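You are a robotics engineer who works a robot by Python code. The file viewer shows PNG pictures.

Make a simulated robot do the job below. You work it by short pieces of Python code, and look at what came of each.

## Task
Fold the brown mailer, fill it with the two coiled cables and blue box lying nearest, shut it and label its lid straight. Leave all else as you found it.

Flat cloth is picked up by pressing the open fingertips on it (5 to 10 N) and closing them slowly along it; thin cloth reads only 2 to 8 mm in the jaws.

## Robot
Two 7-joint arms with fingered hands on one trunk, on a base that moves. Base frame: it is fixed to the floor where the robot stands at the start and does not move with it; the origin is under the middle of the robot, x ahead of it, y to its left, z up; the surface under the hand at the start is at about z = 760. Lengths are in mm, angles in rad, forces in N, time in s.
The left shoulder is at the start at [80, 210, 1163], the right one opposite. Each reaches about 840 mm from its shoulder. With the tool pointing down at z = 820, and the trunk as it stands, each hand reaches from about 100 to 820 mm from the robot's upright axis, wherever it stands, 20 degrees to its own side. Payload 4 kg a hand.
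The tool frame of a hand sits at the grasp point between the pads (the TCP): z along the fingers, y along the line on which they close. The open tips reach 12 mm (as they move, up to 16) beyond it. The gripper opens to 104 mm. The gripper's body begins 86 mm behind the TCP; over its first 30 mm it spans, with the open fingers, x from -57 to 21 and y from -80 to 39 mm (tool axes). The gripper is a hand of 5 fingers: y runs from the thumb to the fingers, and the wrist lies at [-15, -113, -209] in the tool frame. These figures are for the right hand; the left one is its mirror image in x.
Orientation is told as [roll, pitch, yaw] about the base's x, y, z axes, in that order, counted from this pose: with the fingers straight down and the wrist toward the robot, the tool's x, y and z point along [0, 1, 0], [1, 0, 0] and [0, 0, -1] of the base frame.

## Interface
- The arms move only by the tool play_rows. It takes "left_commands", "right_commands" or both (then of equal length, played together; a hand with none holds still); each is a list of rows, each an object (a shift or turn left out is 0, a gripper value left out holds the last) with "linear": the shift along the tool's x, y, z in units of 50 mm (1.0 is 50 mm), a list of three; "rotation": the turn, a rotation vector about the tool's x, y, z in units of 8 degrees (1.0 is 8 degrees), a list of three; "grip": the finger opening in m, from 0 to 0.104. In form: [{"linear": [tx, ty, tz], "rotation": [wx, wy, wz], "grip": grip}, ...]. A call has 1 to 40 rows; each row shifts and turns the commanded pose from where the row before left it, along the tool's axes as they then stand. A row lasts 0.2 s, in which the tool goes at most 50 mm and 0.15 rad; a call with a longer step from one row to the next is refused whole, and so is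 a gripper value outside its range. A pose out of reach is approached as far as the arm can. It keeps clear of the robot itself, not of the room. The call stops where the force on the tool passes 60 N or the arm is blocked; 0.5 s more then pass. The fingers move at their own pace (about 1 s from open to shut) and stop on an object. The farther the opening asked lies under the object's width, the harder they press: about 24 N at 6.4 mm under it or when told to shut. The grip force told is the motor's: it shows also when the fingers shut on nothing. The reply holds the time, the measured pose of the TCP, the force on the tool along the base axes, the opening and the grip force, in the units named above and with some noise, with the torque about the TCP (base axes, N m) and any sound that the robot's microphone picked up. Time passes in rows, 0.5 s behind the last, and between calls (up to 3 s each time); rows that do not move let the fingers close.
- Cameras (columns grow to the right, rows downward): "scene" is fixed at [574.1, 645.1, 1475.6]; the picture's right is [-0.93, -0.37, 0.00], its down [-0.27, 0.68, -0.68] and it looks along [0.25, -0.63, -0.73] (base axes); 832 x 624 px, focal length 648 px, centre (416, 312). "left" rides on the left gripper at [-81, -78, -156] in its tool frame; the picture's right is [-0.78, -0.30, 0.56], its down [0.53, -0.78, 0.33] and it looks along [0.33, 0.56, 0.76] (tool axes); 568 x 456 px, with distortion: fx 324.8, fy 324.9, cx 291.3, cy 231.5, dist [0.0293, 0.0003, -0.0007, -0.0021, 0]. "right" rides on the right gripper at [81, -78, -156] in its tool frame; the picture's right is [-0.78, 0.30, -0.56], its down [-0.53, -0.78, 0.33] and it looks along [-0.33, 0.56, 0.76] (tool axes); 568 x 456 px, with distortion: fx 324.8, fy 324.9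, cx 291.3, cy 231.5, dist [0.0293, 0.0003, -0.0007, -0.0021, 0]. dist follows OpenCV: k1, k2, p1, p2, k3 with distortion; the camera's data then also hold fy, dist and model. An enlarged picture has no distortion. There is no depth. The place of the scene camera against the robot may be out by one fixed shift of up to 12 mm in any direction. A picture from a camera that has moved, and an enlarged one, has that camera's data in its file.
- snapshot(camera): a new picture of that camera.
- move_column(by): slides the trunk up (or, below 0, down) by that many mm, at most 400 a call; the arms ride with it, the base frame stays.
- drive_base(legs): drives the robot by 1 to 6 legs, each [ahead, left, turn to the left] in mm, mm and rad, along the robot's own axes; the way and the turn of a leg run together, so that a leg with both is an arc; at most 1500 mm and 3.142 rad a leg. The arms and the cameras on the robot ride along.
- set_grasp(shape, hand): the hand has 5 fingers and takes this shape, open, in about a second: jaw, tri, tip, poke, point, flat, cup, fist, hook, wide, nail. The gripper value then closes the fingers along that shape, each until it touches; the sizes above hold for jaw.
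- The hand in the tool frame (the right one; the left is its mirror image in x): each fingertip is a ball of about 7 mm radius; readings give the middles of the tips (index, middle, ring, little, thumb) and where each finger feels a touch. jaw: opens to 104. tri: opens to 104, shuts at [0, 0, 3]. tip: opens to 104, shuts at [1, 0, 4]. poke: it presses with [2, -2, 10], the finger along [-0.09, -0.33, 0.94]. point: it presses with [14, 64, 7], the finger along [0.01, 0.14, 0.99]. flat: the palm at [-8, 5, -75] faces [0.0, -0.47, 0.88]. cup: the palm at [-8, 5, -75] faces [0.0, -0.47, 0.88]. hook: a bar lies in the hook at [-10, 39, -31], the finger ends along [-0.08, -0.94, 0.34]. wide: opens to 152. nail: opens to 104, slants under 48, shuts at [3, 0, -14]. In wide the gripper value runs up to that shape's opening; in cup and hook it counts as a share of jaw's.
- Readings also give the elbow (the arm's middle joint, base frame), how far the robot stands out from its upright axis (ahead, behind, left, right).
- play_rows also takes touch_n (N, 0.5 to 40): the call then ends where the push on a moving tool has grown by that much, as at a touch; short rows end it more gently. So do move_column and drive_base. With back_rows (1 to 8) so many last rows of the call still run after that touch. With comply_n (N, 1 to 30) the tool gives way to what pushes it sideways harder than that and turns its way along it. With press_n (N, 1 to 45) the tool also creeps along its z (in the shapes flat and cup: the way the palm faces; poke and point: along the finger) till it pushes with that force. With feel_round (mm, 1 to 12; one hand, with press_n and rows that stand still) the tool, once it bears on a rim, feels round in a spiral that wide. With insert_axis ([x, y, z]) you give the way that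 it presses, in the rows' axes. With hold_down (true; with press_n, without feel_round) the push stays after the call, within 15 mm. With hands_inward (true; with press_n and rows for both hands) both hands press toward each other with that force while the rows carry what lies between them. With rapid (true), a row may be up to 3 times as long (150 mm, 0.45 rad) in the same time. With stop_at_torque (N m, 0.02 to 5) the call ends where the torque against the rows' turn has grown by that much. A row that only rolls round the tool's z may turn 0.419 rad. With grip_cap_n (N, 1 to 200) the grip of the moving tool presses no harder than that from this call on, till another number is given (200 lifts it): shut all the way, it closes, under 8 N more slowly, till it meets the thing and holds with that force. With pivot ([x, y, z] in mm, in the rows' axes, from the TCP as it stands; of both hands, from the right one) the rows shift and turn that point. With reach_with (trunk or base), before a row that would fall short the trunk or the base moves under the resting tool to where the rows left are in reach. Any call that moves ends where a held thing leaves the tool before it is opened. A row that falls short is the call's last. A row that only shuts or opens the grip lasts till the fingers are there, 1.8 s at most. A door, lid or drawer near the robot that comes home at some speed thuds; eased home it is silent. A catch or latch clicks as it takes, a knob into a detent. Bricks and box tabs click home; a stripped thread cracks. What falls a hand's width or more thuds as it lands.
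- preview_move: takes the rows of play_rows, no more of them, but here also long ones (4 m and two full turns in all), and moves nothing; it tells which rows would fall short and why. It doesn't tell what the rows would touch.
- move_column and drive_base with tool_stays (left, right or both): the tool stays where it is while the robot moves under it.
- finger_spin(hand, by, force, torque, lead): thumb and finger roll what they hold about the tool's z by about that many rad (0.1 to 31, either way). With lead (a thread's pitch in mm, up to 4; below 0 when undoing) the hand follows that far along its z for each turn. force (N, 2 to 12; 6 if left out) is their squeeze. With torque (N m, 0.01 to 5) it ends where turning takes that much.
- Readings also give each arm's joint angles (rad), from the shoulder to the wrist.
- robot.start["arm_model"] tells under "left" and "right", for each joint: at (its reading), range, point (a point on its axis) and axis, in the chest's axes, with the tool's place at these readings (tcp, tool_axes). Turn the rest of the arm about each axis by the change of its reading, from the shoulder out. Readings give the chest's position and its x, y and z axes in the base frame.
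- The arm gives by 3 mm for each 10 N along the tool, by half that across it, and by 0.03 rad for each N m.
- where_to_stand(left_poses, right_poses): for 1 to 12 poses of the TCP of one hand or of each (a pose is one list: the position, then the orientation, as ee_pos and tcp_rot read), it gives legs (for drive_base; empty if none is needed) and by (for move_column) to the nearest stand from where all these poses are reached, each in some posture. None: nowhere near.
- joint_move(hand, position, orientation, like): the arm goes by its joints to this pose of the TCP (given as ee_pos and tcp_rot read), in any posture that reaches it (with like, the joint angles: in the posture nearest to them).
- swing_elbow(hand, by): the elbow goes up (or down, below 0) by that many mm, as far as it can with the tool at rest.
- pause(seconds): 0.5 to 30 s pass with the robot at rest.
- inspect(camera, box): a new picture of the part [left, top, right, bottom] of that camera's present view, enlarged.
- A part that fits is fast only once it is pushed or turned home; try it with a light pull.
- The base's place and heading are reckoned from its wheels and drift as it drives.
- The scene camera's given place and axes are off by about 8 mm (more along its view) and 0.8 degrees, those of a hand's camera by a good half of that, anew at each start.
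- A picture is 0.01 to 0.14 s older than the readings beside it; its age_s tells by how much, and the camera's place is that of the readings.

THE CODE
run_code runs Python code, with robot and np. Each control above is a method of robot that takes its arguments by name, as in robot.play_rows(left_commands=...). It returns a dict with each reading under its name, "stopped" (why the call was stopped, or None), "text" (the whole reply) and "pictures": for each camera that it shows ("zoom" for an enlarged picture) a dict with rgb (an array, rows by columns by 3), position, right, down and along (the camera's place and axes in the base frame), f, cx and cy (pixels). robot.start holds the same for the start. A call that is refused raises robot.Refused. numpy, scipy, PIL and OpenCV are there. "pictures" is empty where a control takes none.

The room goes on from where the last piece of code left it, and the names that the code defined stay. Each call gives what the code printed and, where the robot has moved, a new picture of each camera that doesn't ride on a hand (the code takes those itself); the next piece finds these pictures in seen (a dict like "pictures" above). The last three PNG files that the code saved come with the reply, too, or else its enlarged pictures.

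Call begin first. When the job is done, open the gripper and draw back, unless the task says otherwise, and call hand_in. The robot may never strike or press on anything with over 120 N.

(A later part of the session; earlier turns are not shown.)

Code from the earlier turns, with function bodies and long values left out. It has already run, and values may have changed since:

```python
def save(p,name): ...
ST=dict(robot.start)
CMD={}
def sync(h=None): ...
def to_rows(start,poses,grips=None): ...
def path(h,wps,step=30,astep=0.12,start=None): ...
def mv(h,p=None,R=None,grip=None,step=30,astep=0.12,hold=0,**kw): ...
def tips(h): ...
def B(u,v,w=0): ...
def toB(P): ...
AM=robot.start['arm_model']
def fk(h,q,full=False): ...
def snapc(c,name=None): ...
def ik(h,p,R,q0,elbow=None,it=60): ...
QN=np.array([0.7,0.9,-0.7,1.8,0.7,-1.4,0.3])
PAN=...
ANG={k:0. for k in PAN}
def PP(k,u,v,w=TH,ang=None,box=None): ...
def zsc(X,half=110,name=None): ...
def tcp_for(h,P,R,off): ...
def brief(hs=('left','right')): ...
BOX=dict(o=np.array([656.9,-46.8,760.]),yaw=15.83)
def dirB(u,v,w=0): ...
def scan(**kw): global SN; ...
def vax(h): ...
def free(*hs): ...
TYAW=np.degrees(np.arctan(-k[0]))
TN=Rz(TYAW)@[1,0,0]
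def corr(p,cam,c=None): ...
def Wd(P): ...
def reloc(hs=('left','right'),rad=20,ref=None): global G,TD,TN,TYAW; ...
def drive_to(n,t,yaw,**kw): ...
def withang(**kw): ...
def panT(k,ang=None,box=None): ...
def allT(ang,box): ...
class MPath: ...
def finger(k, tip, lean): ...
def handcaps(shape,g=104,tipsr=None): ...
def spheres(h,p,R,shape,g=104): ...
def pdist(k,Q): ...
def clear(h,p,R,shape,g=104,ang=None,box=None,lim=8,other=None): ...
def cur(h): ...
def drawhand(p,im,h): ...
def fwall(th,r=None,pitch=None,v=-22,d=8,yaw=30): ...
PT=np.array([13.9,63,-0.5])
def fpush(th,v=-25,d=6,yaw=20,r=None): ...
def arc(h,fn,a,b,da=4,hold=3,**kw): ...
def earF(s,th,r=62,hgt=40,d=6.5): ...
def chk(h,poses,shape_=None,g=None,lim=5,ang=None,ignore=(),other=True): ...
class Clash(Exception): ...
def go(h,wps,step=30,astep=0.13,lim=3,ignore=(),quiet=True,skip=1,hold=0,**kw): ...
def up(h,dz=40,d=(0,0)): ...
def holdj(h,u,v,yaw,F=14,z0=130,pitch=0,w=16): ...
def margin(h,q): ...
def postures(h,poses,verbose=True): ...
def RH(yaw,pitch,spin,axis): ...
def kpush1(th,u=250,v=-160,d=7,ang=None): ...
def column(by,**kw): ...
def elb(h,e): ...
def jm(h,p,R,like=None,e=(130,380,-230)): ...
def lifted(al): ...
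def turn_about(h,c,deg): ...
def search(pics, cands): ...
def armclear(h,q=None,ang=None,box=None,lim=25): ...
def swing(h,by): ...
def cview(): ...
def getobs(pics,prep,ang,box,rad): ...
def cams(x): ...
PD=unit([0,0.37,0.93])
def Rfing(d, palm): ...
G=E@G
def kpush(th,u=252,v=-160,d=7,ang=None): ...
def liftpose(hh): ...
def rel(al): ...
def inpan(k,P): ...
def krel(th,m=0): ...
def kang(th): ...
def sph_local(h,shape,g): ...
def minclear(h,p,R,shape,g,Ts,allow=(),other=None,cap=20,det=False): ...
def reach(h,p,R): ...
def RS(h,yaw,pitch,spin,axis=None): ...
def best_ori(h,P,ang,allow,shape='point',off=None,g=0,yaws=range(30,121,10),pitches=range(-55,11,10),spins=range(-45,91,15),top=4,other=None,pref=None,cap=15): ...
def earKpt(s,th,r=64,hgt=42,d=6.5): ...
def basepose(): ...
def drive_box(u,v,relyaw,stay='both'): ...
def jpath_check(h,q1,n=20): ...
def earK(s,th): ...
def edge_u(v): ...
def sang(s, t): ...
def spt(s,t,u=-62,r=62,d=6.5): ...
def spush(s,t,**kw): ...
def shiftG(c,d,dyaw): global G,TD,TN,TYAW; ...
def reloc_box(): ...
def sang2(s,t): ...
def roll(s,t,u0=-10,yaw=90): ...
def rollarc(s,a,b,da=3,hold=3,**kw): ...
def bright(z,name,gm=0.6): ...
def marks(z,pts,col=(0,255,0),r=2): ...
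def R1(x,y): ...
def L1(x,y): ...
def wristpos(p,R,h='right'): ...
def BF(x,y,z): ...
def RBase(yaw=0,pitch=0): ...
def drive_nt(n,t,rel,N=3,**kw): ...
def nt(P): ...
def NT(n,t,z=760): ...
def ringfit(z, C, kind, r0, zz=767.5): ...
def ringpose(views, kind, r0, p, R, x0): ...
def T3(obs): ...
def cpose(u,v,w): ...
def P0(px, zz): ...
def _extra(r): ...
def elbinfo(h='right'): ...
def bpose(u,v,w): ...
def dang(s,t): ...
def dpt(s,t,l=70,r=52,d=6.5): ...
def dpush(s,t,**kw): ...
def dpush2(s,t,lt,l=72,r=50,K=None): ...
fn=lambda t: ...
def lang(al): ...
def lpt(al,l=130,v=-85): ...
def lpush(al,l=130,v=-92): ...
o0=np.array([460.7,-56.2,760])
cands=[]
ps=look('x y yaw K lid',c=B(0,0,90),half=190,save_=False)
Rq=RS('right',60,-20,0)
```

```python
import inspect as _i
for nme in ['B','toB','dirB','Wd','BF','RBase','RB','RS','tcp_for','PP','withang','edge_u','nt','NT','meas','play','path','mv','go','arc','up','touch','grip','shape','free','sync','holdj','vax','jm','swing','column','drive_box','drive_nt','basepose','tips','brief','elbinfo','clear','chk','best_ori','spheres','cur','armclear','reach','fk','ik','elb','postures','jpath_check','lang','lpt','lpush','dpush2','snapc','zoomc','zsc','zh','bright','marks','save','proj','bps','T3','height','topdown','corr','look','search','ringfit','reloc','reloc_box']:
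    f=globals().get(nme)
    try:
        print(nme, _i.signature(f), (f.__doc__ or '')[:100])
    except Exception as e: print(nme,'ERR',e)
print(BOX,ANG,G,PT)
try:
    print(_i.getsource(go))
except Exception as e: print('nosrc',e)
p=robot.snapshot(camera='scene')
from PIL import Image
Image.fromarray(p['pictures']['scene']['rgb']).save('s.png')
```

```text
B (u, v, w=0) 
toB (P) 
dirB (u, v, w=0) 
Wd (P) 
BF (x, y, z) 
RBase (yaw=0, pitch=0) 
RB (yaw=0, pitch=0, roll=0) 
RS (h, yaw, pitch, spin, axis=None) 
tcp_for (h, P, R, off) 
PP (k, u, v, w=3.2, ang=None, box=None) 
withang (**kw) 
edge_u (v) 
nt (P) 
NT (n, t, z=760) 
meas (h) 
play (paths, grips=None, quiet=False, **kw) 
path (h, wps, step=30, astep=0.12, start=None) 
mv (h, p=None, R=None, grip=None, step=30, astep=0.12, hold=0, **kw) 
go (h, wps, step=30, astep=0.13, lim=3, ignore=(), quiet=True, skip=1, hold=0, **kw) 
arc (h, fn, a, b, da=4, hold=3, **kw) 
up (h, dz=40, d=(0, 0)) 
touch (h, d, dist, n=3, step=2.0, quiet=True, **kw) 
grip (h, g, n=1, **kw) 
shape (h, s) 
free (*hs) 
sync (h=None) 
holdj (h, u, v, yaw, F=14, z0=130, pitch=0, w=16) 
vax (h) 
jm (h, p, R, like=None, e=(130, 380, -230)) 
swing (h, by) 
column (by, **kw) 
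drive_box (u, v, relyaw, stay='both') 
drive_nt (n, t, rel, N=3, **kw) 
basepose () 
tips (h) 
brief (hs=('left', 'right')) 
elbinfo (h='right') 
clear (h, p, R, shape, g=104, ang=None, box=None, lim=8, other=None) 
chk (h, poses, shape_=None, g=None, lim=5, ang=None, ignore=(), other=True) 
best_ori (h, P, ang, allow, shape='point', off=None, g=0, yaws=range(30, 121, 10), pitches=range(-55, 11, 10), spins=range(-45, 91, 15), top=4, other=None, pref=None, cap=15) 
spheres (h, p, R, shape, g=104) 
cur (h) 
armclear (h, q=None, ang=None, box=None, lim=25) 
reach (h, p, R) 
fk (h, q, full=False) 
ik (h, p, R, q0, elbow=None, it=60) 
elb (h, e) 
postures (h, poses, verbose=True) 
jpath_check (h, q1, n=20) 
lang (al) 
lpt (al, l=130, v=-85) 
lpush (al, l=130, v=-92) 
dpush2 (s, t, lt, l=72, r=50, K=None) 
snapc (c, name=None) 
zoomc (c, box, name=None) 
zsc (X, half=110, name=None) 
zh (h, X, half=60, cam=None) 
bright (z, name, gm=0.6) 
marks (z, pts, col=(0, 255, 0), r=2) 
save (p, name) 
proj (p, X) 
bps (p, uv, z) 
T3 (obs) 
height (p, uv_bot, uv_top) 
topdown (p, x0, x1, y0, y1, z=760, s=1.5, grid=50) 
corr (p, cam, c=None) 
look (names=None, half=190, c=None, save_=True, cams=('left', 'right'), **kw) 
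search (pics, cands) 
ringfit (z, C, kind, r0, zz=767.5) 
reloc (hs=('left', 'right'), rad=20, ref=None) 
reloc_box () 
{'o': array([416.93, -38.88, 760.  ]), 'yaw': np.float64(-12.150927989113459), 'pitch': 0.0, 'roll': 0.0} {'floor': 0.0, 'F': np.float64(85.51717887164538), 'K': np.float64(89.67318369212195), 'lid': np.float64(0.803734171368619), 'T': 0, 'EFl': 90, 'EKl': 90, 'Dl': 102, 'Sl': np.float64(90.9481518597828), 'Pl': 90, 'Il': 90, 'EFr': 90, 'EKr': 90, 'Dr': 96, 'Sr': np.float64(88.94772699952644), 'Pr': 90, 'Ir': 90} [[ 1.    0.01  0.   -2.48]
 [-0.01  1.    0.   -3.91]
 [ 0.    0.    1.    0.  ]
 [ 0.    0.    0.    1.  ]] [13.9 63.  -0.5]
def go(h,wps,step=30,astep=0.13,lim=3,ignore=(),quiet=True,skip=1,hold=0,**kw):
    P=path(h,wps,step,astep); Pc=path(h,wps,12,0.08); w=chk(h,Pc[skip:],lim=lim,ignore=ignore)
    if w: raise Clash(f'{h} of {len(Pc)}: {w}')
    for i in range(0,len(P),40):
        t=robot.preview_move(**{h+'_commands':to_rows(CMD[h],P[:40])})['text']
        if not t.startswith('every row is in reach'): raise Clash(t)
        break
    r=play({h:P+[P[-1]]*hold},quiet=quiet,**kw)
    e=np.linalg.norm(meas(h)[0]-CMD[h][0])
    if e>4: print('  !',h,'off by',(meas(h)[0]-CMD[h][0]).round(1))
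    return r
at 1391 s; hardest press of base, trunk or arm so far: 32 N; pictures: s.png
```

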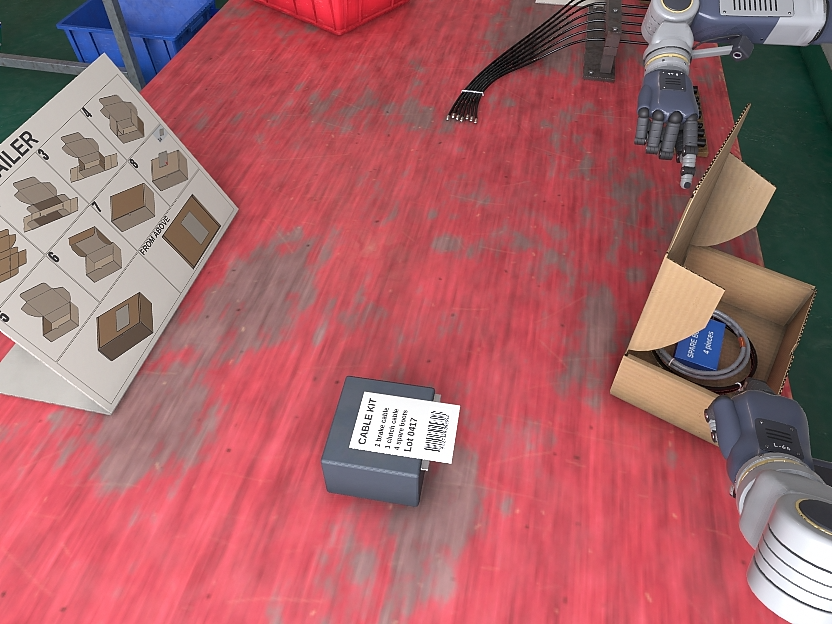

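```python
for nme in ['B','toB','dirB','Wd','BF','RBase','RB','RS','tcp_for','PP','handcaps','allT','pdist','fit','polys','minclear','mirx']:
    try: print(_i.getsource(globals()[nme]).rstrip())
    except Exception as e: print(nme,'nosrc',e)
print(PAN)
brief(); elbinfo('left'); elbinfo('right'); print(basepose(), nt(basepose()[0]), TYAW, ST['stands out'])
print(AM['right']['range'])
```

```text
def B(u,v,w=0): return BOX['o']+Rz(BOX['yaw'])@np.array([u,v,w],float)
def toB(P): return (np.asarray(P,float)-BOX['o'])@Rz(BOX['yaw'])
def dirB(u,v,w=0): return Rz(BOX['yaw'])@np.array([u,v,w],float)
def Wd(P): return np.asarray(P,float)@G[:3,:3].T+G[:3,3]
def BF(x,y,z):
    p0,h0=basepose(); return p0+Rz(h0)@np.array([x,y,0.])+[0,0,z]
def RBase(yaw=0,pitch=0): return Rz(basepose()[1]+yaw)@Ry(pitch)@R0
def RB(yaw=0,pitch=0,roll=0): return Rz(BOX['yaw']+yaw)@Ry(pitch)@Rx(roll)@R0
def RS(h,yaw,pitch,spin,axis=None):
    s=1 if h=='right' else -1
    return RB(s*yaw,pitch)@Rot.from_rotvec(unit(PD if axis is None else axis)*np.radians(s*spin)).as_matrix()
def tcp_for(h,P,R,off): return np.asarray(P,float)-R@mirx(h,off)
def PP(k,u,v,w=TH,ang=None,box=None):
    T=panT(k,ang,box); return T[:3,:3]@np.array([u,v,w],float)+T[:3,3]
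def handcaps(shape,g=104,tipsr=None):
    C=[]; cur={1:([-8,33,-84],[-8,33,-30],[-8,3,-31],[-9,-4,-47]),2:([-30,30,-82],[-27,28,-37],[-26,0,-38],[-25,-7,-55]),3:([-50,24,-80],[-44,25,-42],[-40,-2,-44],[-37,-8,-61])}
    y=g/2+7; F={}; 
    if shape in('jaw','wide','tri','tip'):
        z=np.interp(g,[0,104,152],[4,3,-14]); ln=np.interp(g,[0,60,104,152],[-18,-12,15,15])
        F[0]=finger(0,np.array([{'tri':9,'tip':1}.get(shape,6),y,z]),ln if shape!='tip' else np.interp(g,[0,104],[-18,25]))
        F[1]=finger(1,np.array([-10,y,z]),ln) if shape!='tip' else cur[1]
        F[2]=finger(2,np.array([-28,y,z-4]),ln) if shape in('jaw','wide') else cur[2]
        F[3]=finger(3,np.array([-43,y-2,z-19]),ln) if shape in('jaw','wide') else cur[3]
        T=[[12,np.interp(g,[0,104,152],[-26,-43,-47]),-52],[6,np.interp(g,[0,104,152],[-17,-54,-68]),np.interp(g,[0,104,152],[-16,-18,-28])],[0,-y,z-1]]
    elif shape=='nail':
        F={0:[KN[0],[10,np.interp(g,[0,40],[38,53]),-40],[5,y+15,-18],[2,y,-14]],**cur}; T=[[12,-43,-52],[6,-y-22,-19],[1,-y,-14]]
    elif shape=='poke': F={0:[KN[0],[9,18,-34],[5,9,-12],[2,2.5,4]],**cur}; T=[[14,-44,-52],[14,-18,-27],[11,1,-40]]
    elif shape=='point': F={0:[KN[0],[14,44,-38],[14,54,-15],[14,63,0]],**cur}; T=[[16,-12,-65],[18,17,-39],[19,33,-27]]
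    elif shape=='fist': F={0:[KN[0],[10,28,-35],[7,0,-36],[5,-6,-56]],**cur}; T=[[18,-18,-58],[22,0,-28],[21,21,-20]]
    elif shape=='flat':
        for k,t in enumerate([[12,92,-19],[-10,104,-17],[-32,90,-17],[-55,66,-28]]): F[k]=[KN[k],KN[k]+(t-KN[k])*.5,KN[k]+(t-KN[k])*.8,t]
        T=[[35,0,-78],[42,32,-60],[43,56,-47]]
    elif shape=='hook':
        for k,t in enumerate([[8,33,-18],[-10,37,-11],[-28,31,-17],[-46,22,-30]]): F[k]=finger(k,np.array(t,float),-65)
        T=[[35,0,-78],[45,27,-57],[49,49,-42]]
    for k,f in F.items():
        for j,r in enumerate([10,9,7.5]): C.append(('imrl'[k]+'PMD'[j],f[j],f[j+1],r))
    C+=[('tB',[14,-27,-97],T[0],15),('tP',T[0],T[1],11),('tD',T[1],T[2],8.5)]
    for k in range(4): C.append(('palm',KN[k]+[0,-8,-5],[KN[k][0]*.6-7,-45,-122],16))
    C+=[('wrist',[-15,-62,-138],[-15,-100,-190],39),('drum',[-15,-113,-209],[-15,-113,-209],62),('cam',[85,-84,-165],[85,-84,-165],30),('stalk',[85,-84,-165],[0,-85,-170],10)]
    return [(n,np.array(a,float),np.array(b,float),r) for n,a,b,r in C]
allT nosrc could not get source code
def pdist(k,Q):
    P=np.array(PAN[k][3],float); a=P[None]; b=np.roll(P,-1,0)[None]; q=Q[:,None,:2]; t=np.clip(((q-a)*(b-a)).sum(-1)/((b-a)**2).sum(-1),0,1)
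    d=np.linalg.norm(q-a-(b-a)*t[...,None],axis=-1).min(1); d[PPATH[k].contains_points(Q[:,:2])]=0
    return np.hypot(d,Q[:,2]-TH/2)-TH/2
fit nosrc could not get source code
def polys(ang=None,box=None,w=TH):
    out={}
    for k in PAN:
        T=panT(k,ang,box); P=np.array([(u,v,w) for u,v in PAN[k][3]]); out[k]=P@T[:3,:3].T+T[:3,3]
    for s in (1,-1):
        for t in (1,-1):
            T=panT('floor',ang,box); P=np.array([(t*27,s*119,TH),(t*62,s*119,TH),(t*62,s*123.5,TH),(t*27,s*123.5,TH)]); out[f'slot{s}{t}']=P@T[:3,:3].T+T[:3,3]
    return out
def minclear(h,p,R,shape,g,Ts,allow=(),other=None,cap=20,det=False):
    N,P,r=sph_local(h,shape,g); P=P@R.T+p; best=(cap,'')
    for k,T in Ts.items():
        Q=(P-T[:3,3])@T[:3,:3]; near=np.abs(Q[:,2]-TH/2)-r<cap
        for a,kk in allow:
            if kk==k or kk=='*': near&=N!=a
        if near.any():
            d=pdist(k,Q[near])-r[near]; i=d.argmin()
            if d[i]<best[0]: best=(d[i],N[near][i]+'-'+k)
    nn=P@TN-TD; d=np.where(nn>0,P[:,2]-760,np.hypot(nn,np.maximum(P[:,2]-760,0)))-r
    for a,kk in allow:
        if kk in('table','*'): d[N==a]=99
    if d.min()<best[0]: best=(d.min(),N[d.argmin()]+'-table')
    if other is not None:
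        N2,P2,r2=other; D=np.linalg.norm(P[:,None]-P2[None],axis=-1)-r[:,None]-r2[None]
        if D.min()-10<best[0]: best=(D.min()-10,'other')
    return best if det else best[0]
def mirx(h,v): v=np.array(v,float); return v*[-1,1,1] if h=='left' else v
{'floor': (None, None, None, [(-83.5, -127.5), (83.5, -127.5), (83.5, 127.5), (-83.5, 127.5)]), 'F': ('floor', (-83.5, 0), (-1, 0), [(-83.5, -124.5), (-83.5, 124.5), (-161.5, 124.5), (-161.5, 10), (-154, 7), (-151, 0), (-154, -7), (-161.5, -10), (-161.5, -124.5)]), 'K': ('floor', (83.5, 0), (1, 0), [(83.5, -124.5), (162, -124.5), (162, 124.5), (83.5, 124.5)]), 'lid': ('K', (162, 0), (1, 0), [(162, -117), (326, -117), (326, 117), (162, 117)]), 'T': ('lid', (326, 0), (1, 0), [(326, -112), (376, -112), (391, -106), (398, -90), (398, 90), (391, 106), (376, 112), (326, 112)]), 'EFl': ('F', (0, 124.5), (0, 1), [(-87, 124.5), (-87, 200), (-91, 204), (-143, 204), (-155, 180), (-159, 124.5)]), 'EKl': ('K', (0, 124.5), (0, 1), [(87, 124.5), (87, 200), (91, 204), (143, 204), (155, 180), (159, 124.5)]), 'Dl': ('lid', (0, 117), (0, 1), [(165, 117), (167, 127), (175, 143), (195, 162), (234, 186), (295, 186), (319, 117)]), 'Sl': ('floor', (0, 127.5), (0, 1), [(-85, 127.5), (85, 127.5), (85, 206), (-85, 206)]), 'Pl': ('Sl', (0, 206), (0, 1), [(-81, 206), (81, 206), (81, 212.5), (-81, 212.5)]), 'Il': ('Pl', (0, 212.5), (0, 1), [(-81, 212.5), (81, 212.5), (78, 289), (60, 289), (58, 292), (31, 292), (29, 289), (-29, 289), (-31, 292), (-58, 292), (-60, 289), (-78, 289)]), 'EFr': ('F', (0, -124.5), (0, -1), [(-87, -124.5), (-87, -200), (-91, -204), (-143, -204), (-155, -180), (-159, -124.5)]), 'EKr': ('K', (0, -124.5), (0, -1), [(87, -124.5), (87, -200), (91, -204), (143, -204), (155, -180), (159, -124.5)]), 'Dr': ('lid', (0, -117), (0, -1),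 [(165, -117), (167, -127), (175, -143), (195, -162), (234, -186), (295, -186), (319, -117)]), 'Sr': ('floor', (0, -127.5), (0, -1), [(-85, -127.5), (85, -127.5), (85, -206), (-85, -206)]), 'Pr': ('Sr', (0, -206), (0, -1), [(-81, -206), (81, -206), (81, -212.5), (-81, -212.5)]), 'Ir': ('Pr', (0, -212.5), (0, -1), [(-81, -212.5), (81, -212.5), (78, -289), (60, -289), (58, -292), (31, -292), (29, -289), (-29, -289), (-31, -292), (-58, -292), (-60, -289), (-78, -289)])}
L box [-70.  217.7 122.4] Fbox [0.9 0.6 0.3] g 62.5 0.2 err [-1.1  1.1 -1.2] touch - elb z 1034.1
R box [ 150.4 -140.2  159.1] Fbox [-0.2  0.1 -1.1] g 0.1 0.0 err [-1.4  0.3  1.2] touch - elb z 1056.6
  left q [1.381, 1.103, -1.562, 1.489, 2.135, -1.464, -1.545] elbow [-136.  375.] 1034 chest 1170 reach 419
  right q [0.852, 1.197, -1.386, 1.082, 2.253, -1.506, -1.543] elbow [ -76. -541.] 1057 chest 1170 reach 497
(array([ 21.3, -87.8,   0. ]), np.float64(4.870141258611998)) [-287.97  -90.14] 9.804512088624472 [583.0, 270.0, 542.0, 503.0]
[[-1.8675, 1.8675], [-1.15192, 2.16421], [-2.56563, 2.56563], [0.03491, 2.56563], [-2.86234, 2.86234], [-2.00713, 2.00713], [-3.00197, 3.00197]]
at 1391 s; hardest press of base, trunk or arm so far: 32 N; pictures: none, as the robot has not moved
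```

```python
print('box nt',nt(BOX['o']))
p,R=CMD['right']
go('right',[(p+dirB(10,-70,0),R)],hold=1); free('right')
p,R=CMD['left']
go('left',[(p+dirB(0,20,40),R)],hold=1); free('left')
brief(); elbinfo('right'); elbinfo('left')
print(toB(tips('right')).round(),toB(tips('left')).round())
# what happens to the hands when the base backs 110 mm
for h in ('left','right'):
    p,R=CMD[h]; print(h,chk(h,[(p-TN*d,R) for d in np.linspace(0,110,12)],lim=30,other=False))
```

```text
box nt [ 110.21 -109.31]
L box [-70.8 235.7 163.5] Fbox [0.3 0.7 0.3] g 62.5 0.1 err [-2.3 -0.8 -0.1] touch - elb z 1051.9
R box [ 159.9 -210.4  159.3] Fbox [0.  0.  0.2] g 0.1 0.0 err [-1.9  0.2  1.4] touch - elb z 1061.2
  right q [0.946, 1.21, -1.368, 0.993, 2.251, -1.66, -1.641] elbow [ -95. -557.] 1061 chest 1171 reach 510
  left q [1.37, 1.169, -1.475, 1.475, 2.189, -1.539, -1.496] elbow [-130.  386.] 1052 chest 1171 reach 419
[[ 125. -164.  187.]
 [ 183. -234.  207.]
 [ 198. -233.  211.]
 [ 211. -229.  215.]
 [ 137. -203.  197.]] [[-69. 197. 175.]
 [-52. 203. 174.]
 [-54. 269. 213.]
 [-44. 275. 217.]
 [-81. 270. 146.]]
left {}
right {}
at 1394 s; hardest press of base, trunk or arm so far: 32 N; pictures: scene
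```

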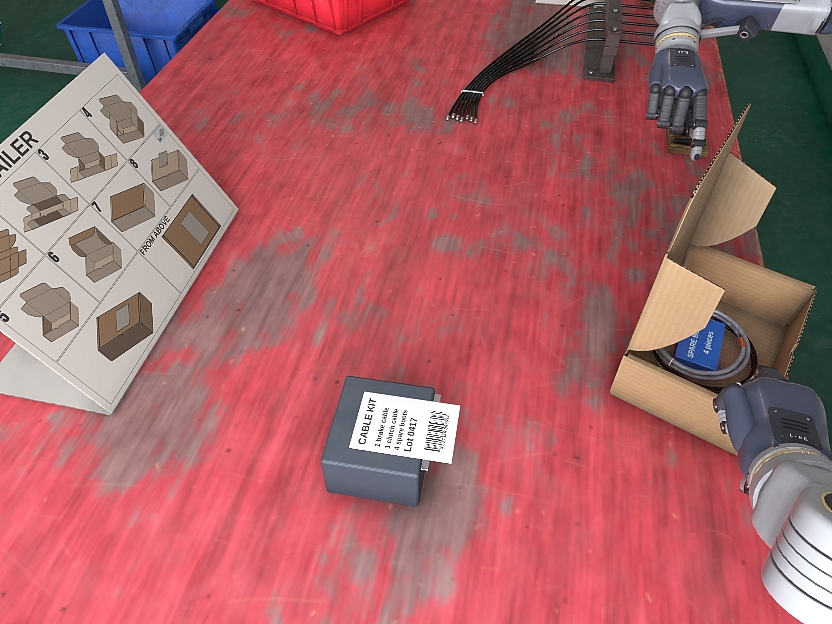

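```python
r=drive_nt(-400,-100,-3)
brief(); elbinfo('right'); elbinfo('left')
reloc()
ps=look('x y yaw',c=B(20,0,80),half=230)
print(BOX, nt(BOX['o']), TYAW)
```

```text
None [-400. -101.] -3.0 [570.0, 270.0, 546.0, 518.0]
L box [-184.6  195.5  163.6] Fbox [-1.3  0.2  0.1] g 62.5 0.1 err [0. 0. 0.] touch - elb z 1053.3
R box [  61.4 -243.9  158.7] Fbox [-0.   0.1  0.3] g 0.1 0.0 err [0. 0. 0.] touch - elb z 1061.8
  right q [0.944, 1.211, -1.37, 0.99, 2.25, -1.662, -1.639] elbow [-196. -558.] 1062 chest 1172 reach 511
  left q [1.368, 1.169, -1.473, 1.471, 2.189, -1.539, -1.497] elbow [-259.  377.] 1053 chest 1172 reach 421
left 1 [-2.13 -1.8   0.  ]
right 2 [-1.82 -0.56  0.  ]
too few
fit {'x': 416.5, 'y': -37.9, 'yaw': -12.3} n 1065 med 0.7
{'o': array([416.5 , -37.86, 760.  ]), 'yaw': np.float64(-12.301721200357196), 'pitch': 0.0, 'roll': 0.0} [ 109.96 -108.23] 9.804512088624472
at 1397 s; hardest press of base, trunk or arm so far: 32 N; pictures: scene, a.png, b.png
```

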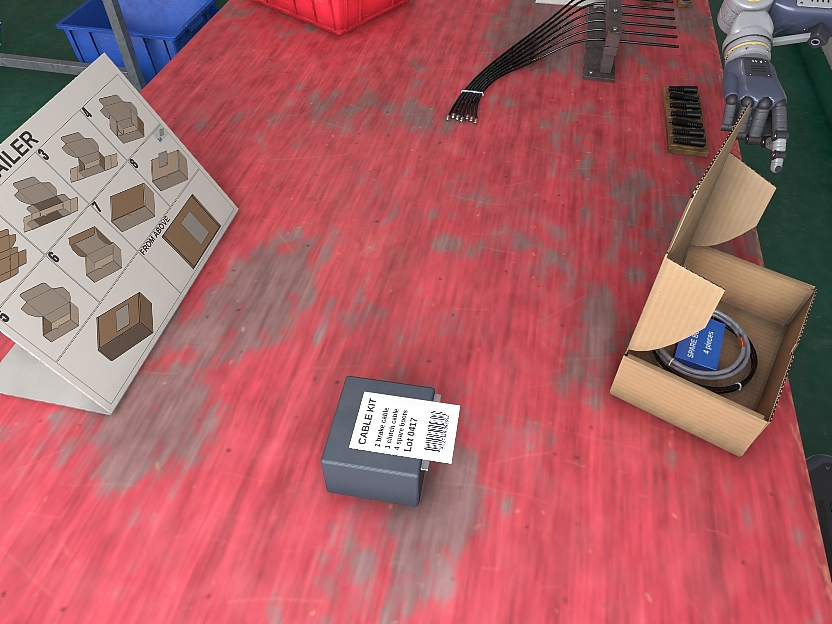

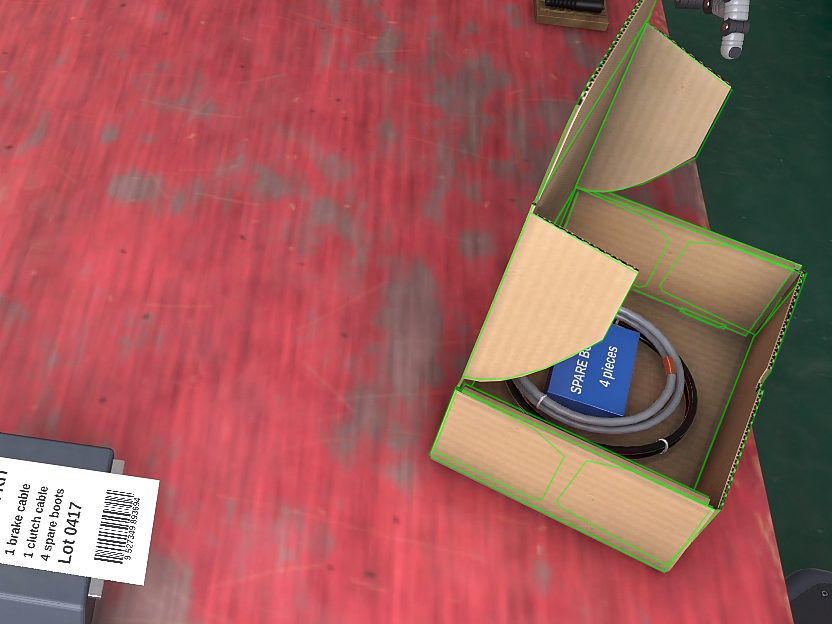

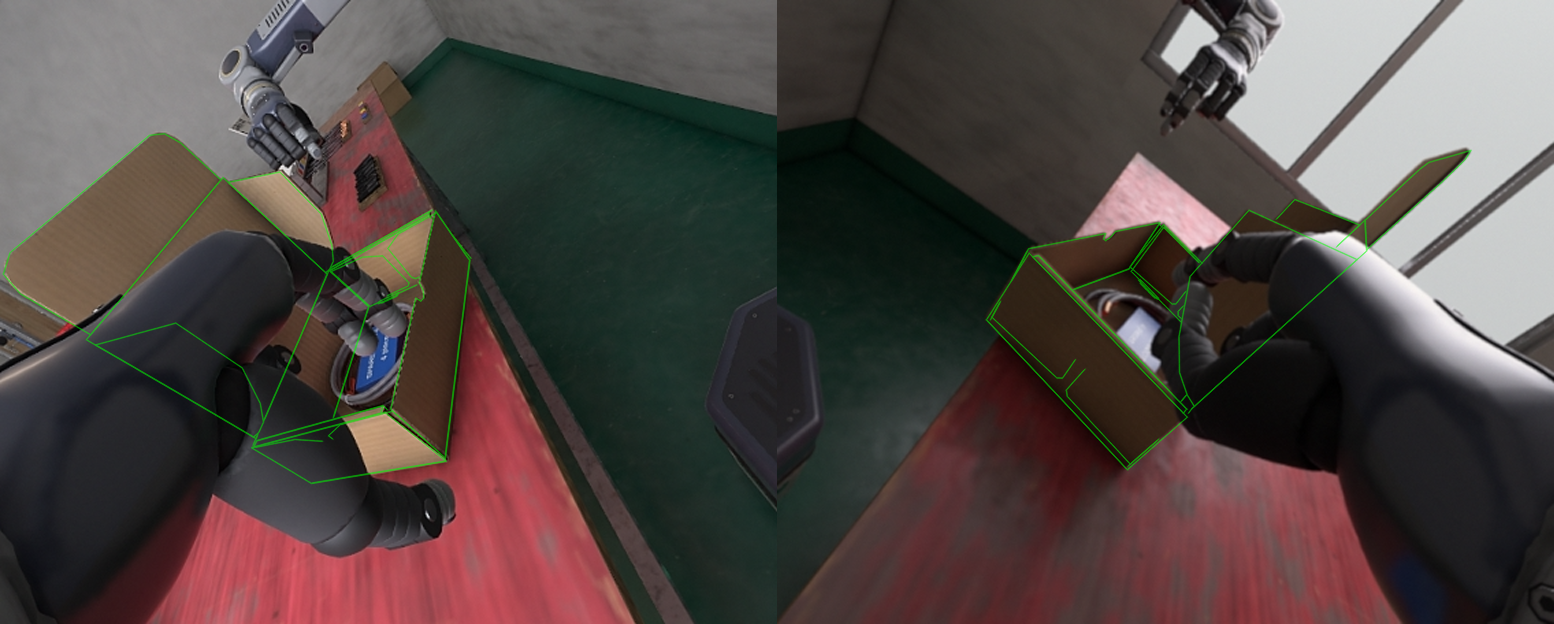

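```python
h='right'
def rng_margin(h,poses,q=None):
    q=np.array(ST[h+'_joint angles']) if q is None else q; m=9; er=0; ez=1e9
    for p,R in poses:
        q,e=ik(h,p,R,q,it=15); m=min(m,margin(h,q)); er=max(er,e); ez=min(ez,fk(h,q,True)[2][3][2])
    return round(m,2),round(er,1),round(ez),q.round(2)
for yaw,pi in [(90,-20),(75,-20),(60,-20),(75,-35),(60,-35),(45,-30)]:
    R=RS(h,yaw,pi,0)
    wps=[(tcp_for(h,B(-130,-200,150),R,PT),R),(tcp_for(h,B(-115,-100,50),R,PT),R),(tcp_for(h,B(-95,-100,50),R,PT),R)]
    P=path(h,wps,30,0.13)
    t=robot.preview_move(right_commands=to_rows(CMD[h],P[:40]))['text'][:110]
    print(yaw,pi,len(P),rng_margin(h,P),chk(h,P,lim=10),t)
```

```text
90 -20 13 (np.float64(0.03), np.float64(0.0), 985, array([ 1.46,  0.87, -1.99,  1.77,  1.69, -0.75, -1.17])) {'iM-F': (-4, 12), 'iM-EFr': (-4, 12), 'iP-F': (-3, 12), 'iP-EFr': (-3, 12), 'mP-Sr': (-2, 12), 'iD-F': (-2, 12), 'mM-Sr': (-1, 12), 'iP-Sr': (-1, 12)} every row is in reach
right fingertips at the last pose, as now bent (base frame): [[304.0, -115.0, 810.0], [3
75 -20 13 (np.float64(0.03), np.float64(0.1), 980, array([ 1.39,  1.14, -2.31,  1.95,  1.2 , -0.16, -0.41])) {'iD-F': (-1, 12), 'iM-F': (0, 12), 'iM-EFr': (2, 12), 'mP-Sr': (2, 12), 'iP-F': (3, 12), 'iP-EFr': (3, 12), 'mM-Sr': (3, 12), 'iD-EFr': (6, 12)} every row is in reach
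right fingertips at the last pose, as now bent (base frame): [[304.0, -116.0, 810.0], [2
60 -20 14 (np.float64(0.03), np.float64(0.0), 873, array([ 1.31, -0.72, -0.63,  2.08,  0.6 , -1.43, -1.6 ])) {'iD-F': (-1, 13), 'iM-F': (3, 13), 'iM-EFr': (7, 13), 'mP-Sr': (7, 13), 'mM-Sr': (8, 13), 'iP-F': (9, 13), 'mP-F': (9, 13), 'mP-EFr': (9, 13)} every row is in reach
right fingertips at the last pose, as now bent (base frame): [[304.0, -116.0, 810.0], [2
75 -35 13 (np.float64(0.03), np.float64(15.9), 988, array([ 1.6 ,  0.95, -2.4 ,  1.76,  2.77, -0.32, -2.21])) {'iD-F': (-1, 12), 'iM-F': (1, 12), 'iM-EFr': (3, 12), 'iD-EFr': (6, 12), 'mP-Sr': (6, 12), 'mM-Sr': (7, 12), 'iM-Sr': (7, 12), 'iP-F': (8, 12)} every row is in reach
right fingertips at the last pose, as now bent (base frame): [[304.0, -115.0, 810.0], [2
60 -35 14 (np.float64(0.03), np.float64(52.7), 983, array([ 1.83,  0.84, -2.54,  1.88,  2.83, -0.08, -2.37])) {'iD-F': (-1, 13), 'iM-F': (4, 13), 'iM-EFr': (8, 13), 'iD-EFr': (10, 13)} every row is in reach
right fingertips at the last pose, as now bent (base frame): [[304.0, -116.0, 810.0], [2
45 -30 16 (np.float64(0.03), np.float64(0.0), 872, array([ 1.6 , -1.09, -0.37,  2.02,  0.8 , -1.42, -2.13])) {'iD-F': (-1, 15), 'iM-F': (7, 15)} every row is in reach
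right fingertips at the last pose, as now bent (base frame): [[304.0, -116.0, 810.0], [2
at 1397 s; hardest press of base, trunk or arm so far: 32 N; pictures: scene
```

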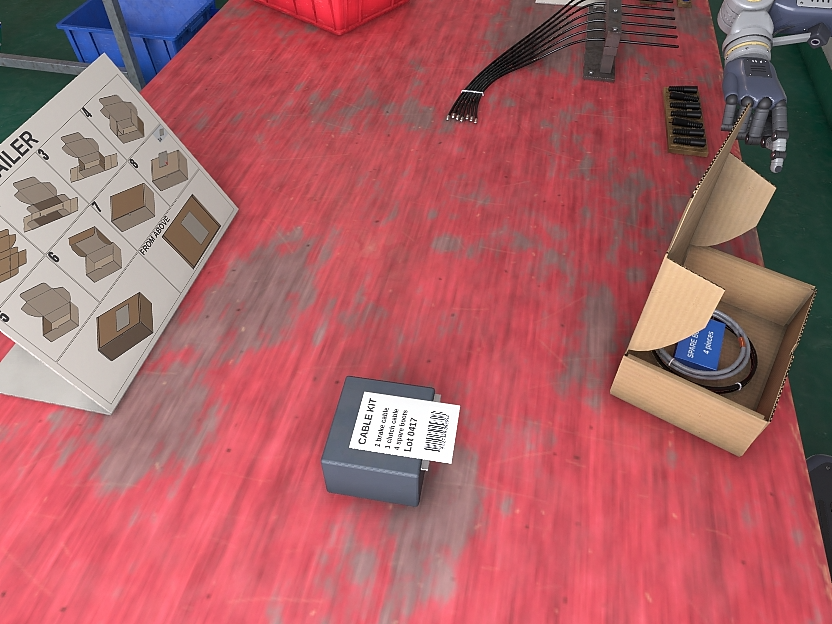

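```python
print(QN, PD)
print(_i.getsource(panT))
# lid/tuck kinematics in box frame
def tang(be,th,K=None):
    K=ANG['K'] if K is None else K
    return withang(K=K,lid=180-be-K,T=th)
for be,th in [(0,0),(7,65),(24,92),(24,96),(22,96),(20,96),(17,96),(0,92)]:
    a=tang(be,th)
    print(be,th,'hinge',toB(PP('T',326,0,0,a)).round(1),'tip out',toB(PP('T',398,0,0,a)).round(1),'tip in',toB(PP('T',398,0,3.2,a)).round(1),'ball',toB(PP('T',326+53,0,-7,a)).round(1))
print('F top out',toB(PP('F',-161.5,30,0)).round(1),'in',toB(PP('F',-161.5,30,3.2)).round(1))
print('K top',toB(PP('K',162,0,0)).round(1),toB(PP('K',162,0,3.2)).round(1))
print('Pl',toB(PP('Pl',0,206,0)).round(1),toB(PP('Pl',0,212.5,0)).round(1),toB(PP('Il',0,212.5,0)).round(1))
```

```text
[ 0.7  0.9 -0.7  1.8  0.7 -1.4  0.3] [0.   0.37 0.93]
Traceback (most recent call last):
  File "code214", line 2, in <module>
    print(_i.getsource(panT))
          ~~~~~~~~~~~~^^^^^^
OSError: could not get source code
at 1397 s; hardest press of base, trunk or arm so far: 32 N; pictures: none, as the robot has not moved
```

```python
def tang(be,th,K=None):
    K=ANG['K'] if K is None else K
    return withang(K=K,lid=180-be-K,T=th)
for be,th in [(0,0),(7,65),(24,92),(24,96),(22,96),(20,96),(17,96),(24,100),(0,92)]:
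    a=tang(be,th)
    print(be,th,'hinge',toB(PP('T',326,0,0,a)).round(1),'tip out',toB(PP('T',398,0,0,a)).round(1),'tip in',toB(PP('T',398,0,3.2,a)).round(1),'ball',toB(PP('T',326+53,0,-7,a)).round(1))
print('F top out',toB(PP('F',-161.5,30,0)).round(1),'in',toB(PP('F',-161.5,30,3.2)).round(1))
print('K top',toB(PP('K',162,0,0)).round(1),toB(PP('K',162,0,3.2)).round(1))
print('Pl',toB(PP('Pl',0,206,0)).round(1),toB(PP('Pl',0,212.5,0)).round(1),toB(PP('Il',0,212.5,0)).round(1))
```

```text
0 0 hinge [-80.1   0.   81.7] tip out [-152.1   -0.    81.7] tip in [-152.1   -0.    78.5] ball [-133.1    0.    88.7]
7 65 hinge [-80.2  -0.  100.9] tip out [-118.3    0.    39.9] tip in [-115.6   -0.    38.2] ball [-114.2   -0.    59.7]
24 92 hinge [-67.4   0.  147.4] tip out [-94.3   0.   80.6] tip in [-91.4   0.   79.4] ball [-93.7   0.  100.9]
24 96 hinge [-67.4   0.  147.3] tip out [-89.6   0.   78.8] tip in [-86.6   0.   77.8] ball [-90.4   0.   99.1]
22 96 hinge [-69.6   0.  142. ] tip out [-89.5   0.   72.8] tip in [-86.4   0.   71.9] ball [-91.   0.  93.]
20 96 hinge [-71.7   0.  136.6] tip out [-89.1   0.   66.7] tip in [-86.    0.   65.9] ball [-91.3   0.   86.8]
17 96 hinge [-74.5  -0.  128.4] tip out [-88.2  -0.   57.7] tip in [-85.1  -0.   57.1] ball [-91.4  -0.   77.7]
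24 100 hinge [-67.4   0.  147.2] tip out [-84.8   0.   77.3] tip in [-81.7   0.   76.6] ball [-87.    0.   97.5]
0 92 hinge [-81.7   0.   80. ] tip out [-79.1   0.    8.1] tip in [-75.9   0.    8.2] ball [-86.8   0.   26.8]
F top out [-91.2  30.   79.2] in [-88.   30.   79.5]
K top [85.5  0.  80.1] [82.3 -0.  80.1]
Pl [  0.  126.2  81.7] [  0.  119.7  81.6] [  0.  118.1  80. ]
at 1397 s; hardest press of base, trunk or arm so far: 32 N; pictures: none, as the robot has not moved
```

```python
import copy
BOX_now=copy.deepcopy(BOX)
def setbox(n,t,rel):
    BOX['o']=NT(n,t); BOX['yaw']=TYAW+rel
def tuckposes(yaw,pi,spin=0,v=0):
    R=RS('right',yaw,pi,spin); out=[]
    for be,th,r in [(90,0,80),(60,0,75),(30,0,64),(0,0,60),(5,40,57),(8,65,55),(25,99,53),(18,98,53)]:
        a=tang(be,th); out.append((tcp_for('right',PP('T',326+r,v,-7,a),R,PT),R,a))
    return out
nb,tb=nt(basepose()[0]); print(nb,tb)
for du in (560,620):
  for dv in (0,60):
    setbox(nb+du,tb+dv-du*np.tan(np.radians(3)),-3)
    for yaw,pi in [(0,-35),(20,-35),(40,-35),(40,-20),(60,-35)]:
        P=tuckposes(yaw,pi)
        o=postures('right',[(p,R) for p,R,a in P],verbose=False)
        print(du,dv,yaw,pi,[(round(x[0],2),x[1].round(1).tolist(),round(x[4])) for x in o[:2]])
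BOX.update(copy.deepcopy(BOX_now))
```

```text
-400.0065271617268 -100.72070997241072
560 0 0 -35 [(np.float64(0.41), [-0.4, 0.7, -0.1, 1.7, -0.5, -1.3, 0.4], 875), (np.float64(0.4), [-0.1, 0.7, -0.6, 1.7, -0.4, -1.4, 0.7], 881)]
560 0 20 -35 [(np.float64(0.27), [0.4, 0.8, -0.8, 1.8, 0.2, -1.1, 0.4], 895), (np.float64(0.25), [-0.2, 0.6, -0.1, 1.8, 0.1, -1.2, -0.0], 877)]
560 0 40 -35 [(np.float64(0.35), [-0.0, 0.7, -0.0, 1.6, 0.7, -1.2, -0.5], 880), (np.float64(0.35), [0.5, 0.9, -0.8, 1.6, 0.9, -0.9, -0.1], 891)]
560 0 40 -20 [(np.float64(0.31), [-0.1, 0.9, -0.0, 1.5, 0.5, -1.5, -0.4], 871), (np.float64(0.3), [0.4, 1.1, -0.7, 1.5, 0.9, -1.3, -0.1], 874)]
560 0 60 -35 [(np.float64(0.59), [0.5, 1.0, -0.7, 1.2, 1.5, -1.1, -0.8], 871), (np.float64(0.59), [0.2, 0.9, -0.3, 1.2, 1.2, -1.3, -0.8], 871)]
560 60 0 -35 [(np.float64(0.55), [-0.6, 0.7, -0.1, 1.6, -0.6, -1.3, 0.5], 871), (np.float64(0.47), [-0.4, 0.7, -0.3, 1.6, -0.6, -1.3, 0.6], 872)]
560 60 20 -35 [(np.float64(0.38), [-0.4, 0.7, -0.1, 1.7, -0.1, -1.1, 0.1], 877), (np.float64(0.38), [0.1, 0.8, -0.8, 1.7, 0.1, -1.1, 0.5], 889)]
560 60 40 -35 [(np.float64(0.38), [-0.2, 0.7, -0.1, 1.6, 0.5, -1.1, -0.4], 877), (np.float64(0.38), [0.3, 0.9, -0.8, 1.6, 0.7, -0.9, -0.0], 885)]
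560 60 40 -20 [(np.float64(0.36), [0.5, 1.6, -1.5, 1.5, 1.3, -0.7, 0.4], 982), (np.float64(0.36), [-0.2, 1.0, -0.0, 1.5, 0.4, -1.5, -0.3], 872)]
560 60 60 -35 [(np.float64(0.58), [0.3, 1.0, -0.7, 1.3, 1.4, -1.0, -0.7], 871), (np.float64(0.57), [0.4, 1.1, -0.9, 1.3, 1.5, -0.9, -0.7], 872)]
620 0 0 -35 [(np.float64(0.53), [-0.4, 0.8, -0.1, 1.5, -0.5, -1.1, 0.4], 871), (np.float64(0.52), [-0.3, 0.8, -0.2, 1.5, -0.4, -1.2, 0.5], 871)]
620 0 20 -35 [(np.float64(0.42), [-0.2, 0.8, -0.1, 1.5, 0.1, -1.0, -0.1], 874), (np.float64(0.42), [0.3, 0.9, -0.8, 1.5, 0.3, -1.0, 0.4], 877)]
620 0 40 -35 [(np.float64(0.53), [-0.0, 0.9, -0.0, 1.3, 0.7, -1.1, -0.6], 871), (np.float64(0.53), [0.4, 1.0, -0.7, 1.3, 1.0, -0.8, -0.3], 871)]
620 0 40 -20 [(np.float64(0.51), [0.5, 1.6, -1.5, 1.2, 1.6, -0.7, -0.0], 988), (np.float64(0.51), [0.5, 1.4, -1.2, 1.2, 1.3, -0.9, -0.1], 937)]
620 0 60 -35 [(np.float64(0.8), [0.3, 1.2, -0.7, 0.9, 1.6, -1.1, -1.0], 872), (np.float64(0.71), [0.4, 1.2, -0.9, 0.9, 1.8, -1.0, -1.0], 873)]
620 60 0 -35 [(np.float64(0.68), [-0.5, 0.8, -0.1, 1.4, -0.6, -1.1, 0.5], 871), (np.float64(0.62), [-0.4, 0.9, -0.2, 1.4, -0.5, -1.2, 0.6], 871)]
620 60 20 -35 [(np.float64(0.52), [-0.3, 0.8, -0.1, 1.5, -0.0, -1.0, 0.1], 871), (np.float64(0.51), [0.1, 0.9, -0.7, 1.5, 0.2, -1.0, 0.5], 872)]
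620 60 40 -35 [(np.float64(0.56), [-0.1, 0.9, -0.0, 1.3, 0.6, -1.0, -0.5], 871), (np.float64(0.56), [0.4, 1.3, -1.2, 1.3, 1.1, -0.6, 0.1], 872)]
620 60 40 -20 [(np.float64(0.55), [0.3, 1.4, -1.2, 1.2, 1.2, -0.9, 0.1], 934), (np.float64(0.55), [0.2, 1.2, -0.7, 1.2, 0.8, -1.1, -0.1], 871)]
620 60 60 -35 [(np.float64(0.79), [0.2, 1.2, -0.7, 0.9, 1.5, -1.0, -0.9], 871), (np.float64(0.78), [0.3, 1.2, -0.8, 0.9, 1.7, -0.9, -0.9], 872)]
at 1397 s; hardest press of base, trunk or arm so far: 32 N; pictures: none, as the robot has not moved
```

```python
r=drive_nt(-462,-110,-3)
h='right'
for yaw,pi in [(60,-35),(45,-35),(45,-45)]:
    R=RS(h,yaw,pi,0)
    poses=[(tcp_for(h,B(-130,-130,130),R,PT),R),(tcp_for(h,B(-115,-95,50),R,PT),R),(tcp_for(h,B(-95,-95,50),R,PT),R),(tcp_for(h,B(-10,-95,50),R,PT),R)]
    print(yaw,pi); o=postures(h,poses)
    for x in o[:3]: print('   ',x[1].round(2),jpath_check(h,x[1]))
```

```text
None [-463. -111.] -2.9 [570.0, 270.0, 546.0, 518.0]
60 -35
0.43 [ 0.34 -0.45 -0.07  2.12 -2.03  1.06  1.88] 0.1 [ -62. -162. -262.] 872
0.43 [ 0.33 -0.45 -0.07  2.12  1.12 -1.06 -1.26] 0.1 [ -63. -163. -262.] 872
0.43 [-0.8  -0.63  0.6   2.12  1.22 -0.52 -0.95] 0.2 [ -62. -338. -233.] 872
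0.42 [-0.89 -0.67  0.64  2.12 -1.92  0.46  2.24] 0.3 [ -56. -357. -225.] 872
0.4 [-0.09 -0.46  0.21  2.12 -1.97  0.89  1.97] 0.4 [ -73. -219. -260.] 872
0.39 [-0.53 -0.54  0.47  2.12 -1.93  0.69  2.09] 0.6 [ -73. -287. -249.] 872
    [ 0.34 -0.45 -0.07  2.12 -2.03  1.06  1.88] ({'iD-Sr': (-1, 4), 'iD-Pr': (2, 4), 'iD-K': (4, 4), 'iD-EKr': (5, 4), 'iD-Ir': (7, 4), 'iD-Dr': (11, 4), 'iD-lid': (11, 4), 'iM-Sr': (14, 4)}, np.float64(71.09009442933711), array([-144., -279.,   71.]), array([ 170., -157.,  271.]))
    [ 0.33 -0.45 -0.07  2.12  1.12 -1.06 -1.26] ({'lP-Dr': (31, 5), 'lM-Dr': (32, 5), 'palm-Dr': (37, 6), 'lD-Dr': (38, 6)}, np.float64(93.47132914308884), array([-144., -279.,   93.]), array([  6., -74., 170.]))
    [-0.8  -0.63  0.6   2.12  1.22 -0.52 -0.95] ({'lM-Dr': (9, 3), 'lD-Dr': (10, 3), 'rM-Dr': (22, 3), 'lP-Dr': (23, 2), 'rD-Dr': (23, 3), 'rP-Dr': (31, 2), 'wrist-Dr': (32, 5), 'palm-Dr': (33, 3)}, np.float64(88.60108266382736), array([-178., -279.,   89.]), array([  6.,  28., 223.]))
45 -35
0.36 [-0.87 -0.72  0.31  2.21 -0.38 -0.3   0.62] 0.0 [ -64. -369. -212.] 906
0.35 [ 0.18 -0.67 -0.18  2.21 -2.25  0.56  2.05] 0.1 [-122. -177. -223.] 881
0.34 [-0.4  -0.66  0.1   2.21  0.48 -0.32 -0.44] 0.2 [-107. -285. -225.] 881
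0.34 [-0.05 -0.66 -0.07  2.21  0.79 -0.45 -0.89] 0.2 [-121. -222. -226.] 880
0.34 [-0.3  -0.66  0.05  2.21  0.6  -0.35 -0.6 ] 0.2 [-112. -267. -226.] 881
0.34 [-0.74 -0.7   0.26  2.21 -0.12 -0.28  0.3 ] 0.2 [ -79. -346. -217.] 903
    [-0.87 -0.72  0.31  2.21 -0.38 -0.3   0.62] ({'palm-Dr': (-9, 3), 'lP-Dr': (-7, 3), 'lM-Dr': (6, 3), 'lD-Dr': (11, 3), 'rP-Dr': (13, 3), 'wrist-Dr': (16, 5), 'rM-Dr': (22, 3), 'rD-Dr': (24, 3)}, np.float64(31.089161591972697), array([-189., -279.,   31.]), array([  6.,  35., 160.]))
    [ 0.18 -0.67 -0.18  2.21 -2.25  0.56  2.05] ({'iP-Sr': (-11, 5), 'iM-Sr': (-10, 5), 'iM-Ir': (-10, 5), 'iM-EKr': (-10, 5), 'tD-Ir': (-10, 6), 'iM-K': (-10, 6), 'iD-EKr': (-9, 4), 'iP-Pr': (-9, 5)}, np.float64(34.3919526034864), array([-156., -279.,   34.]), array([  99., -145.,  189.]))
    [-0.4  -0.66  0.1   2.21  0.48 -0.32 -0.44] ({'palm-Dr': (-2, 4), 'lP-Dr': (5, 3), 'lM-Dr': (7, 3), 'lD-Dr': (16, 4), 'rP-Dr': (22, 3), 'rM-Dr': (24, 3), 'rD-Dr': (29, 4), 'wrist-Dr': (30, 6)}, np.float64(83.18095895705767), array([-160., -279.,   83.]), array([  6.,  21., 160.]))
45 -45
0.46 [-0.14 -0.68 -0.01  2.06 -1.43  0.3   1.38] 0.1 [-124. -238. -221.] 881
0.46 [-0.09 -0.68 -0.03  2.06  1.68 -0.33 -1.75] 0.1 [-125. -229. -221.] 881
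0.44 [-0.56 -0.7   0.15  2.06 -0.35  0.07  0.45] 0.1 [-100. -317. -217.] 884
0.42 [-0.61 -0.7   0.17  2.06  0.19  0.07 -0.07] 0.3 [ -95. -327. -216.] 890
0.42 [-0.66 -0.71  0.19  2.06  0.6   0.08 -0.46] 0.3 [ -91. -336. -215.] 899
0.35 [-0.51 -0.69  0.14  2.06  2.45 -0.09 -2.37] 0.1 [-104. -309. -218.] 885
    [-0.14 -0.68 -0.01  2.06 -1.43  0.3   1.38] ({'palm-Dr': (-17, 6), 'mP-Dr': (-12, 5), 'mM-Sr': (-11, 5), 'lP-Dr': (-11, 6), 'rP-Dr': (-11, 5), 'mM-Ir': (-10, 5), 'rM-Pr': (-10, 11), 'lM-Pr': (-10, 6)}, np.float64(37.4875202799592), array([-151., -279.,   37.]), array([ 31., -77., 160.]))
    [-0.09 -0.68 -0.03  2.06  1.68 -0.33 -1.75] ({'lP-Dr': (12, 3), 'lM-Dr': (12, 4), 'lD-Dr': (13, 4), 'rP-Dr': (26, 3), 'rM-Dr': (26, 4), 'rD-Dr': (27, 4), 'palm-Dr': (27, 4)}, np.float64(85.09151171066401), array([-151., -279.,   85.]), array([  6.,   2., 211.]))
    [-0.56 -0.7   0.15  2.06 -0.35  0.07  0.45] ({'palm-Dr': (-17, 4), 'lM-F': (-11, 15), 'mM-F': (-10, 13), 'rM-F': (-10, 13), 'mP-F': (-9, 14), 'rD-F': (-9, 12), 'lD-F': (-9, 13), 'rP-F': (-9, 15)}, np.float64(39.89806137461767), array([-151., -279.,   40.]), array([  6.,  19., 160.]))
at 1399 s; hardest press of base, trunk or arm so far: 32 N; pictures: scene
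```

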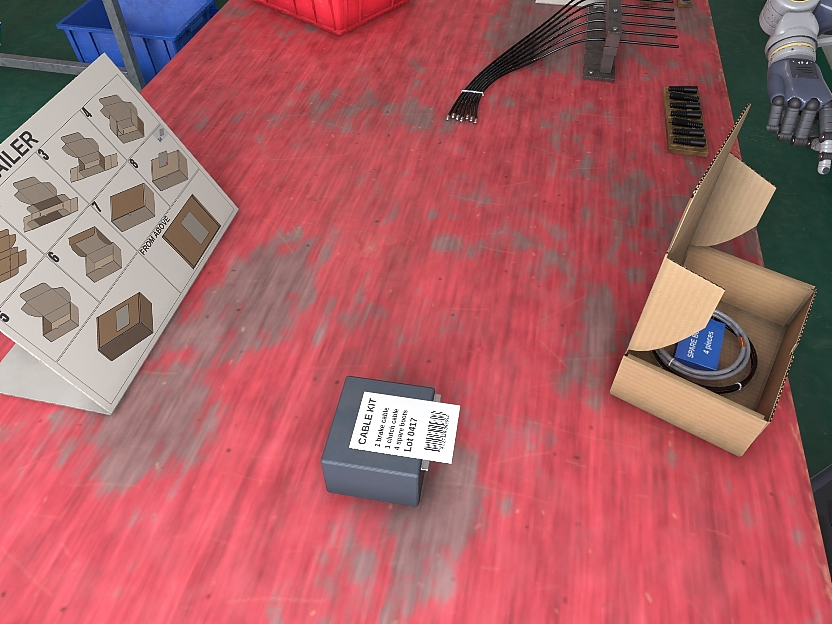

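```python
h='right'
R=RS(h,85,-30,0)
go(h,[(tcp_for(h,B(-110,-230,170),R,PT),R)],hold=1); elbinfo(h)
R=RS(h,60,-35,0); p=tcp_for(h,B(-170,-170,150),R,PT)
q,er=ik(h,p,R,np.array([0.33,-0.45,-0.07,2.12,1.12,-1.06,-1.26]),elbow=elb(h,(-60,230,-260))); print(q,er,jpath_check(h,q))
```

```text
right q [1.765, 0.887, -1.677, 1.84, 1.967, -1.148, -1.269] elbow [-469. -550.] 984 chest 1172 reach 333
[-0.01 -0.66  0.31  2.25  1.34 -0.99 -1.3 ] 0.05224025720797427 ({}, np.float64(113.45974397634654), array([-184., -285.,  113.]), array([ -76., -130.,  314.]))
at 1401 s; hardest press of base, trunk or arm so far: 32 N; pictures: scene
```

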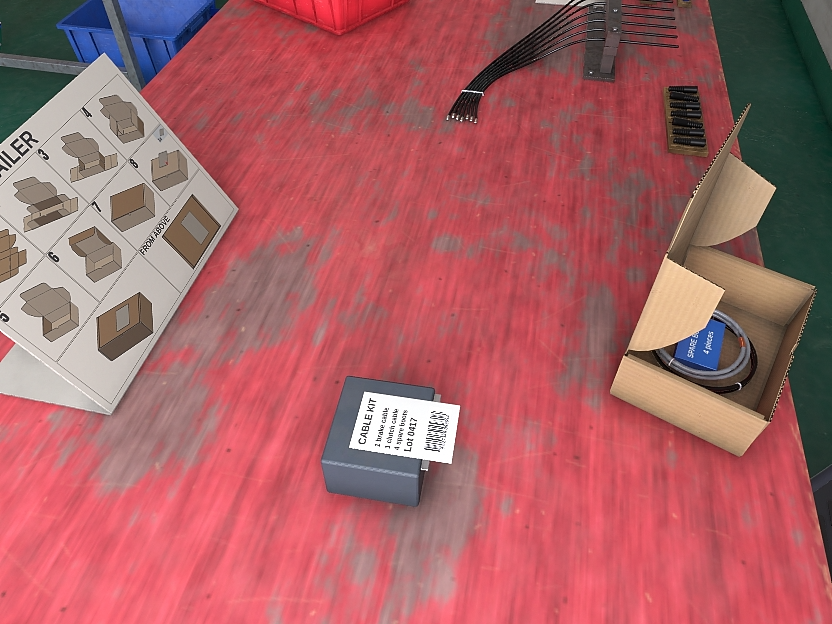

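```python
h='right'
swing(h,-100); elbinfo(h)
print(jpath_check(h,q))
jm(h,p,R,like=q); elbinfo(h)
```

```text
None [-52.5, -434.2, 887.5] [1.613, 0.36, -1.127, 1.84, 1.534, -1.676, -1.173]
  right q [1.613, 0.36, -1.127, 1.84, 1.534, -1.676, -1.173] elbow [-420. -419.] 888 chest 1172 reach 335
({}, np.float64(113.69523924499254), array([-185., -283.,  114.]), array([ -89., -157.,  208.]))
R box [-183.4 -221.1  114. ] Fbox [-0.4 -0.4  0.4] g 0.1 0.0 err [0.3 0.3 0.5] touch - elb z 945.8
  q [-0.009, -0.668, 0.302, 2.258, 1.347, -0.984, -1.306]
  right q [-0.009, -0.668, 0.302, 2.258, 1.347, -0.984, -1.306] elbow [-591. -312.] 946 chest 1172 reach 221
at 1406 s; hardest press of base, trunk or arm so far: 32 N; pictures: scene
```

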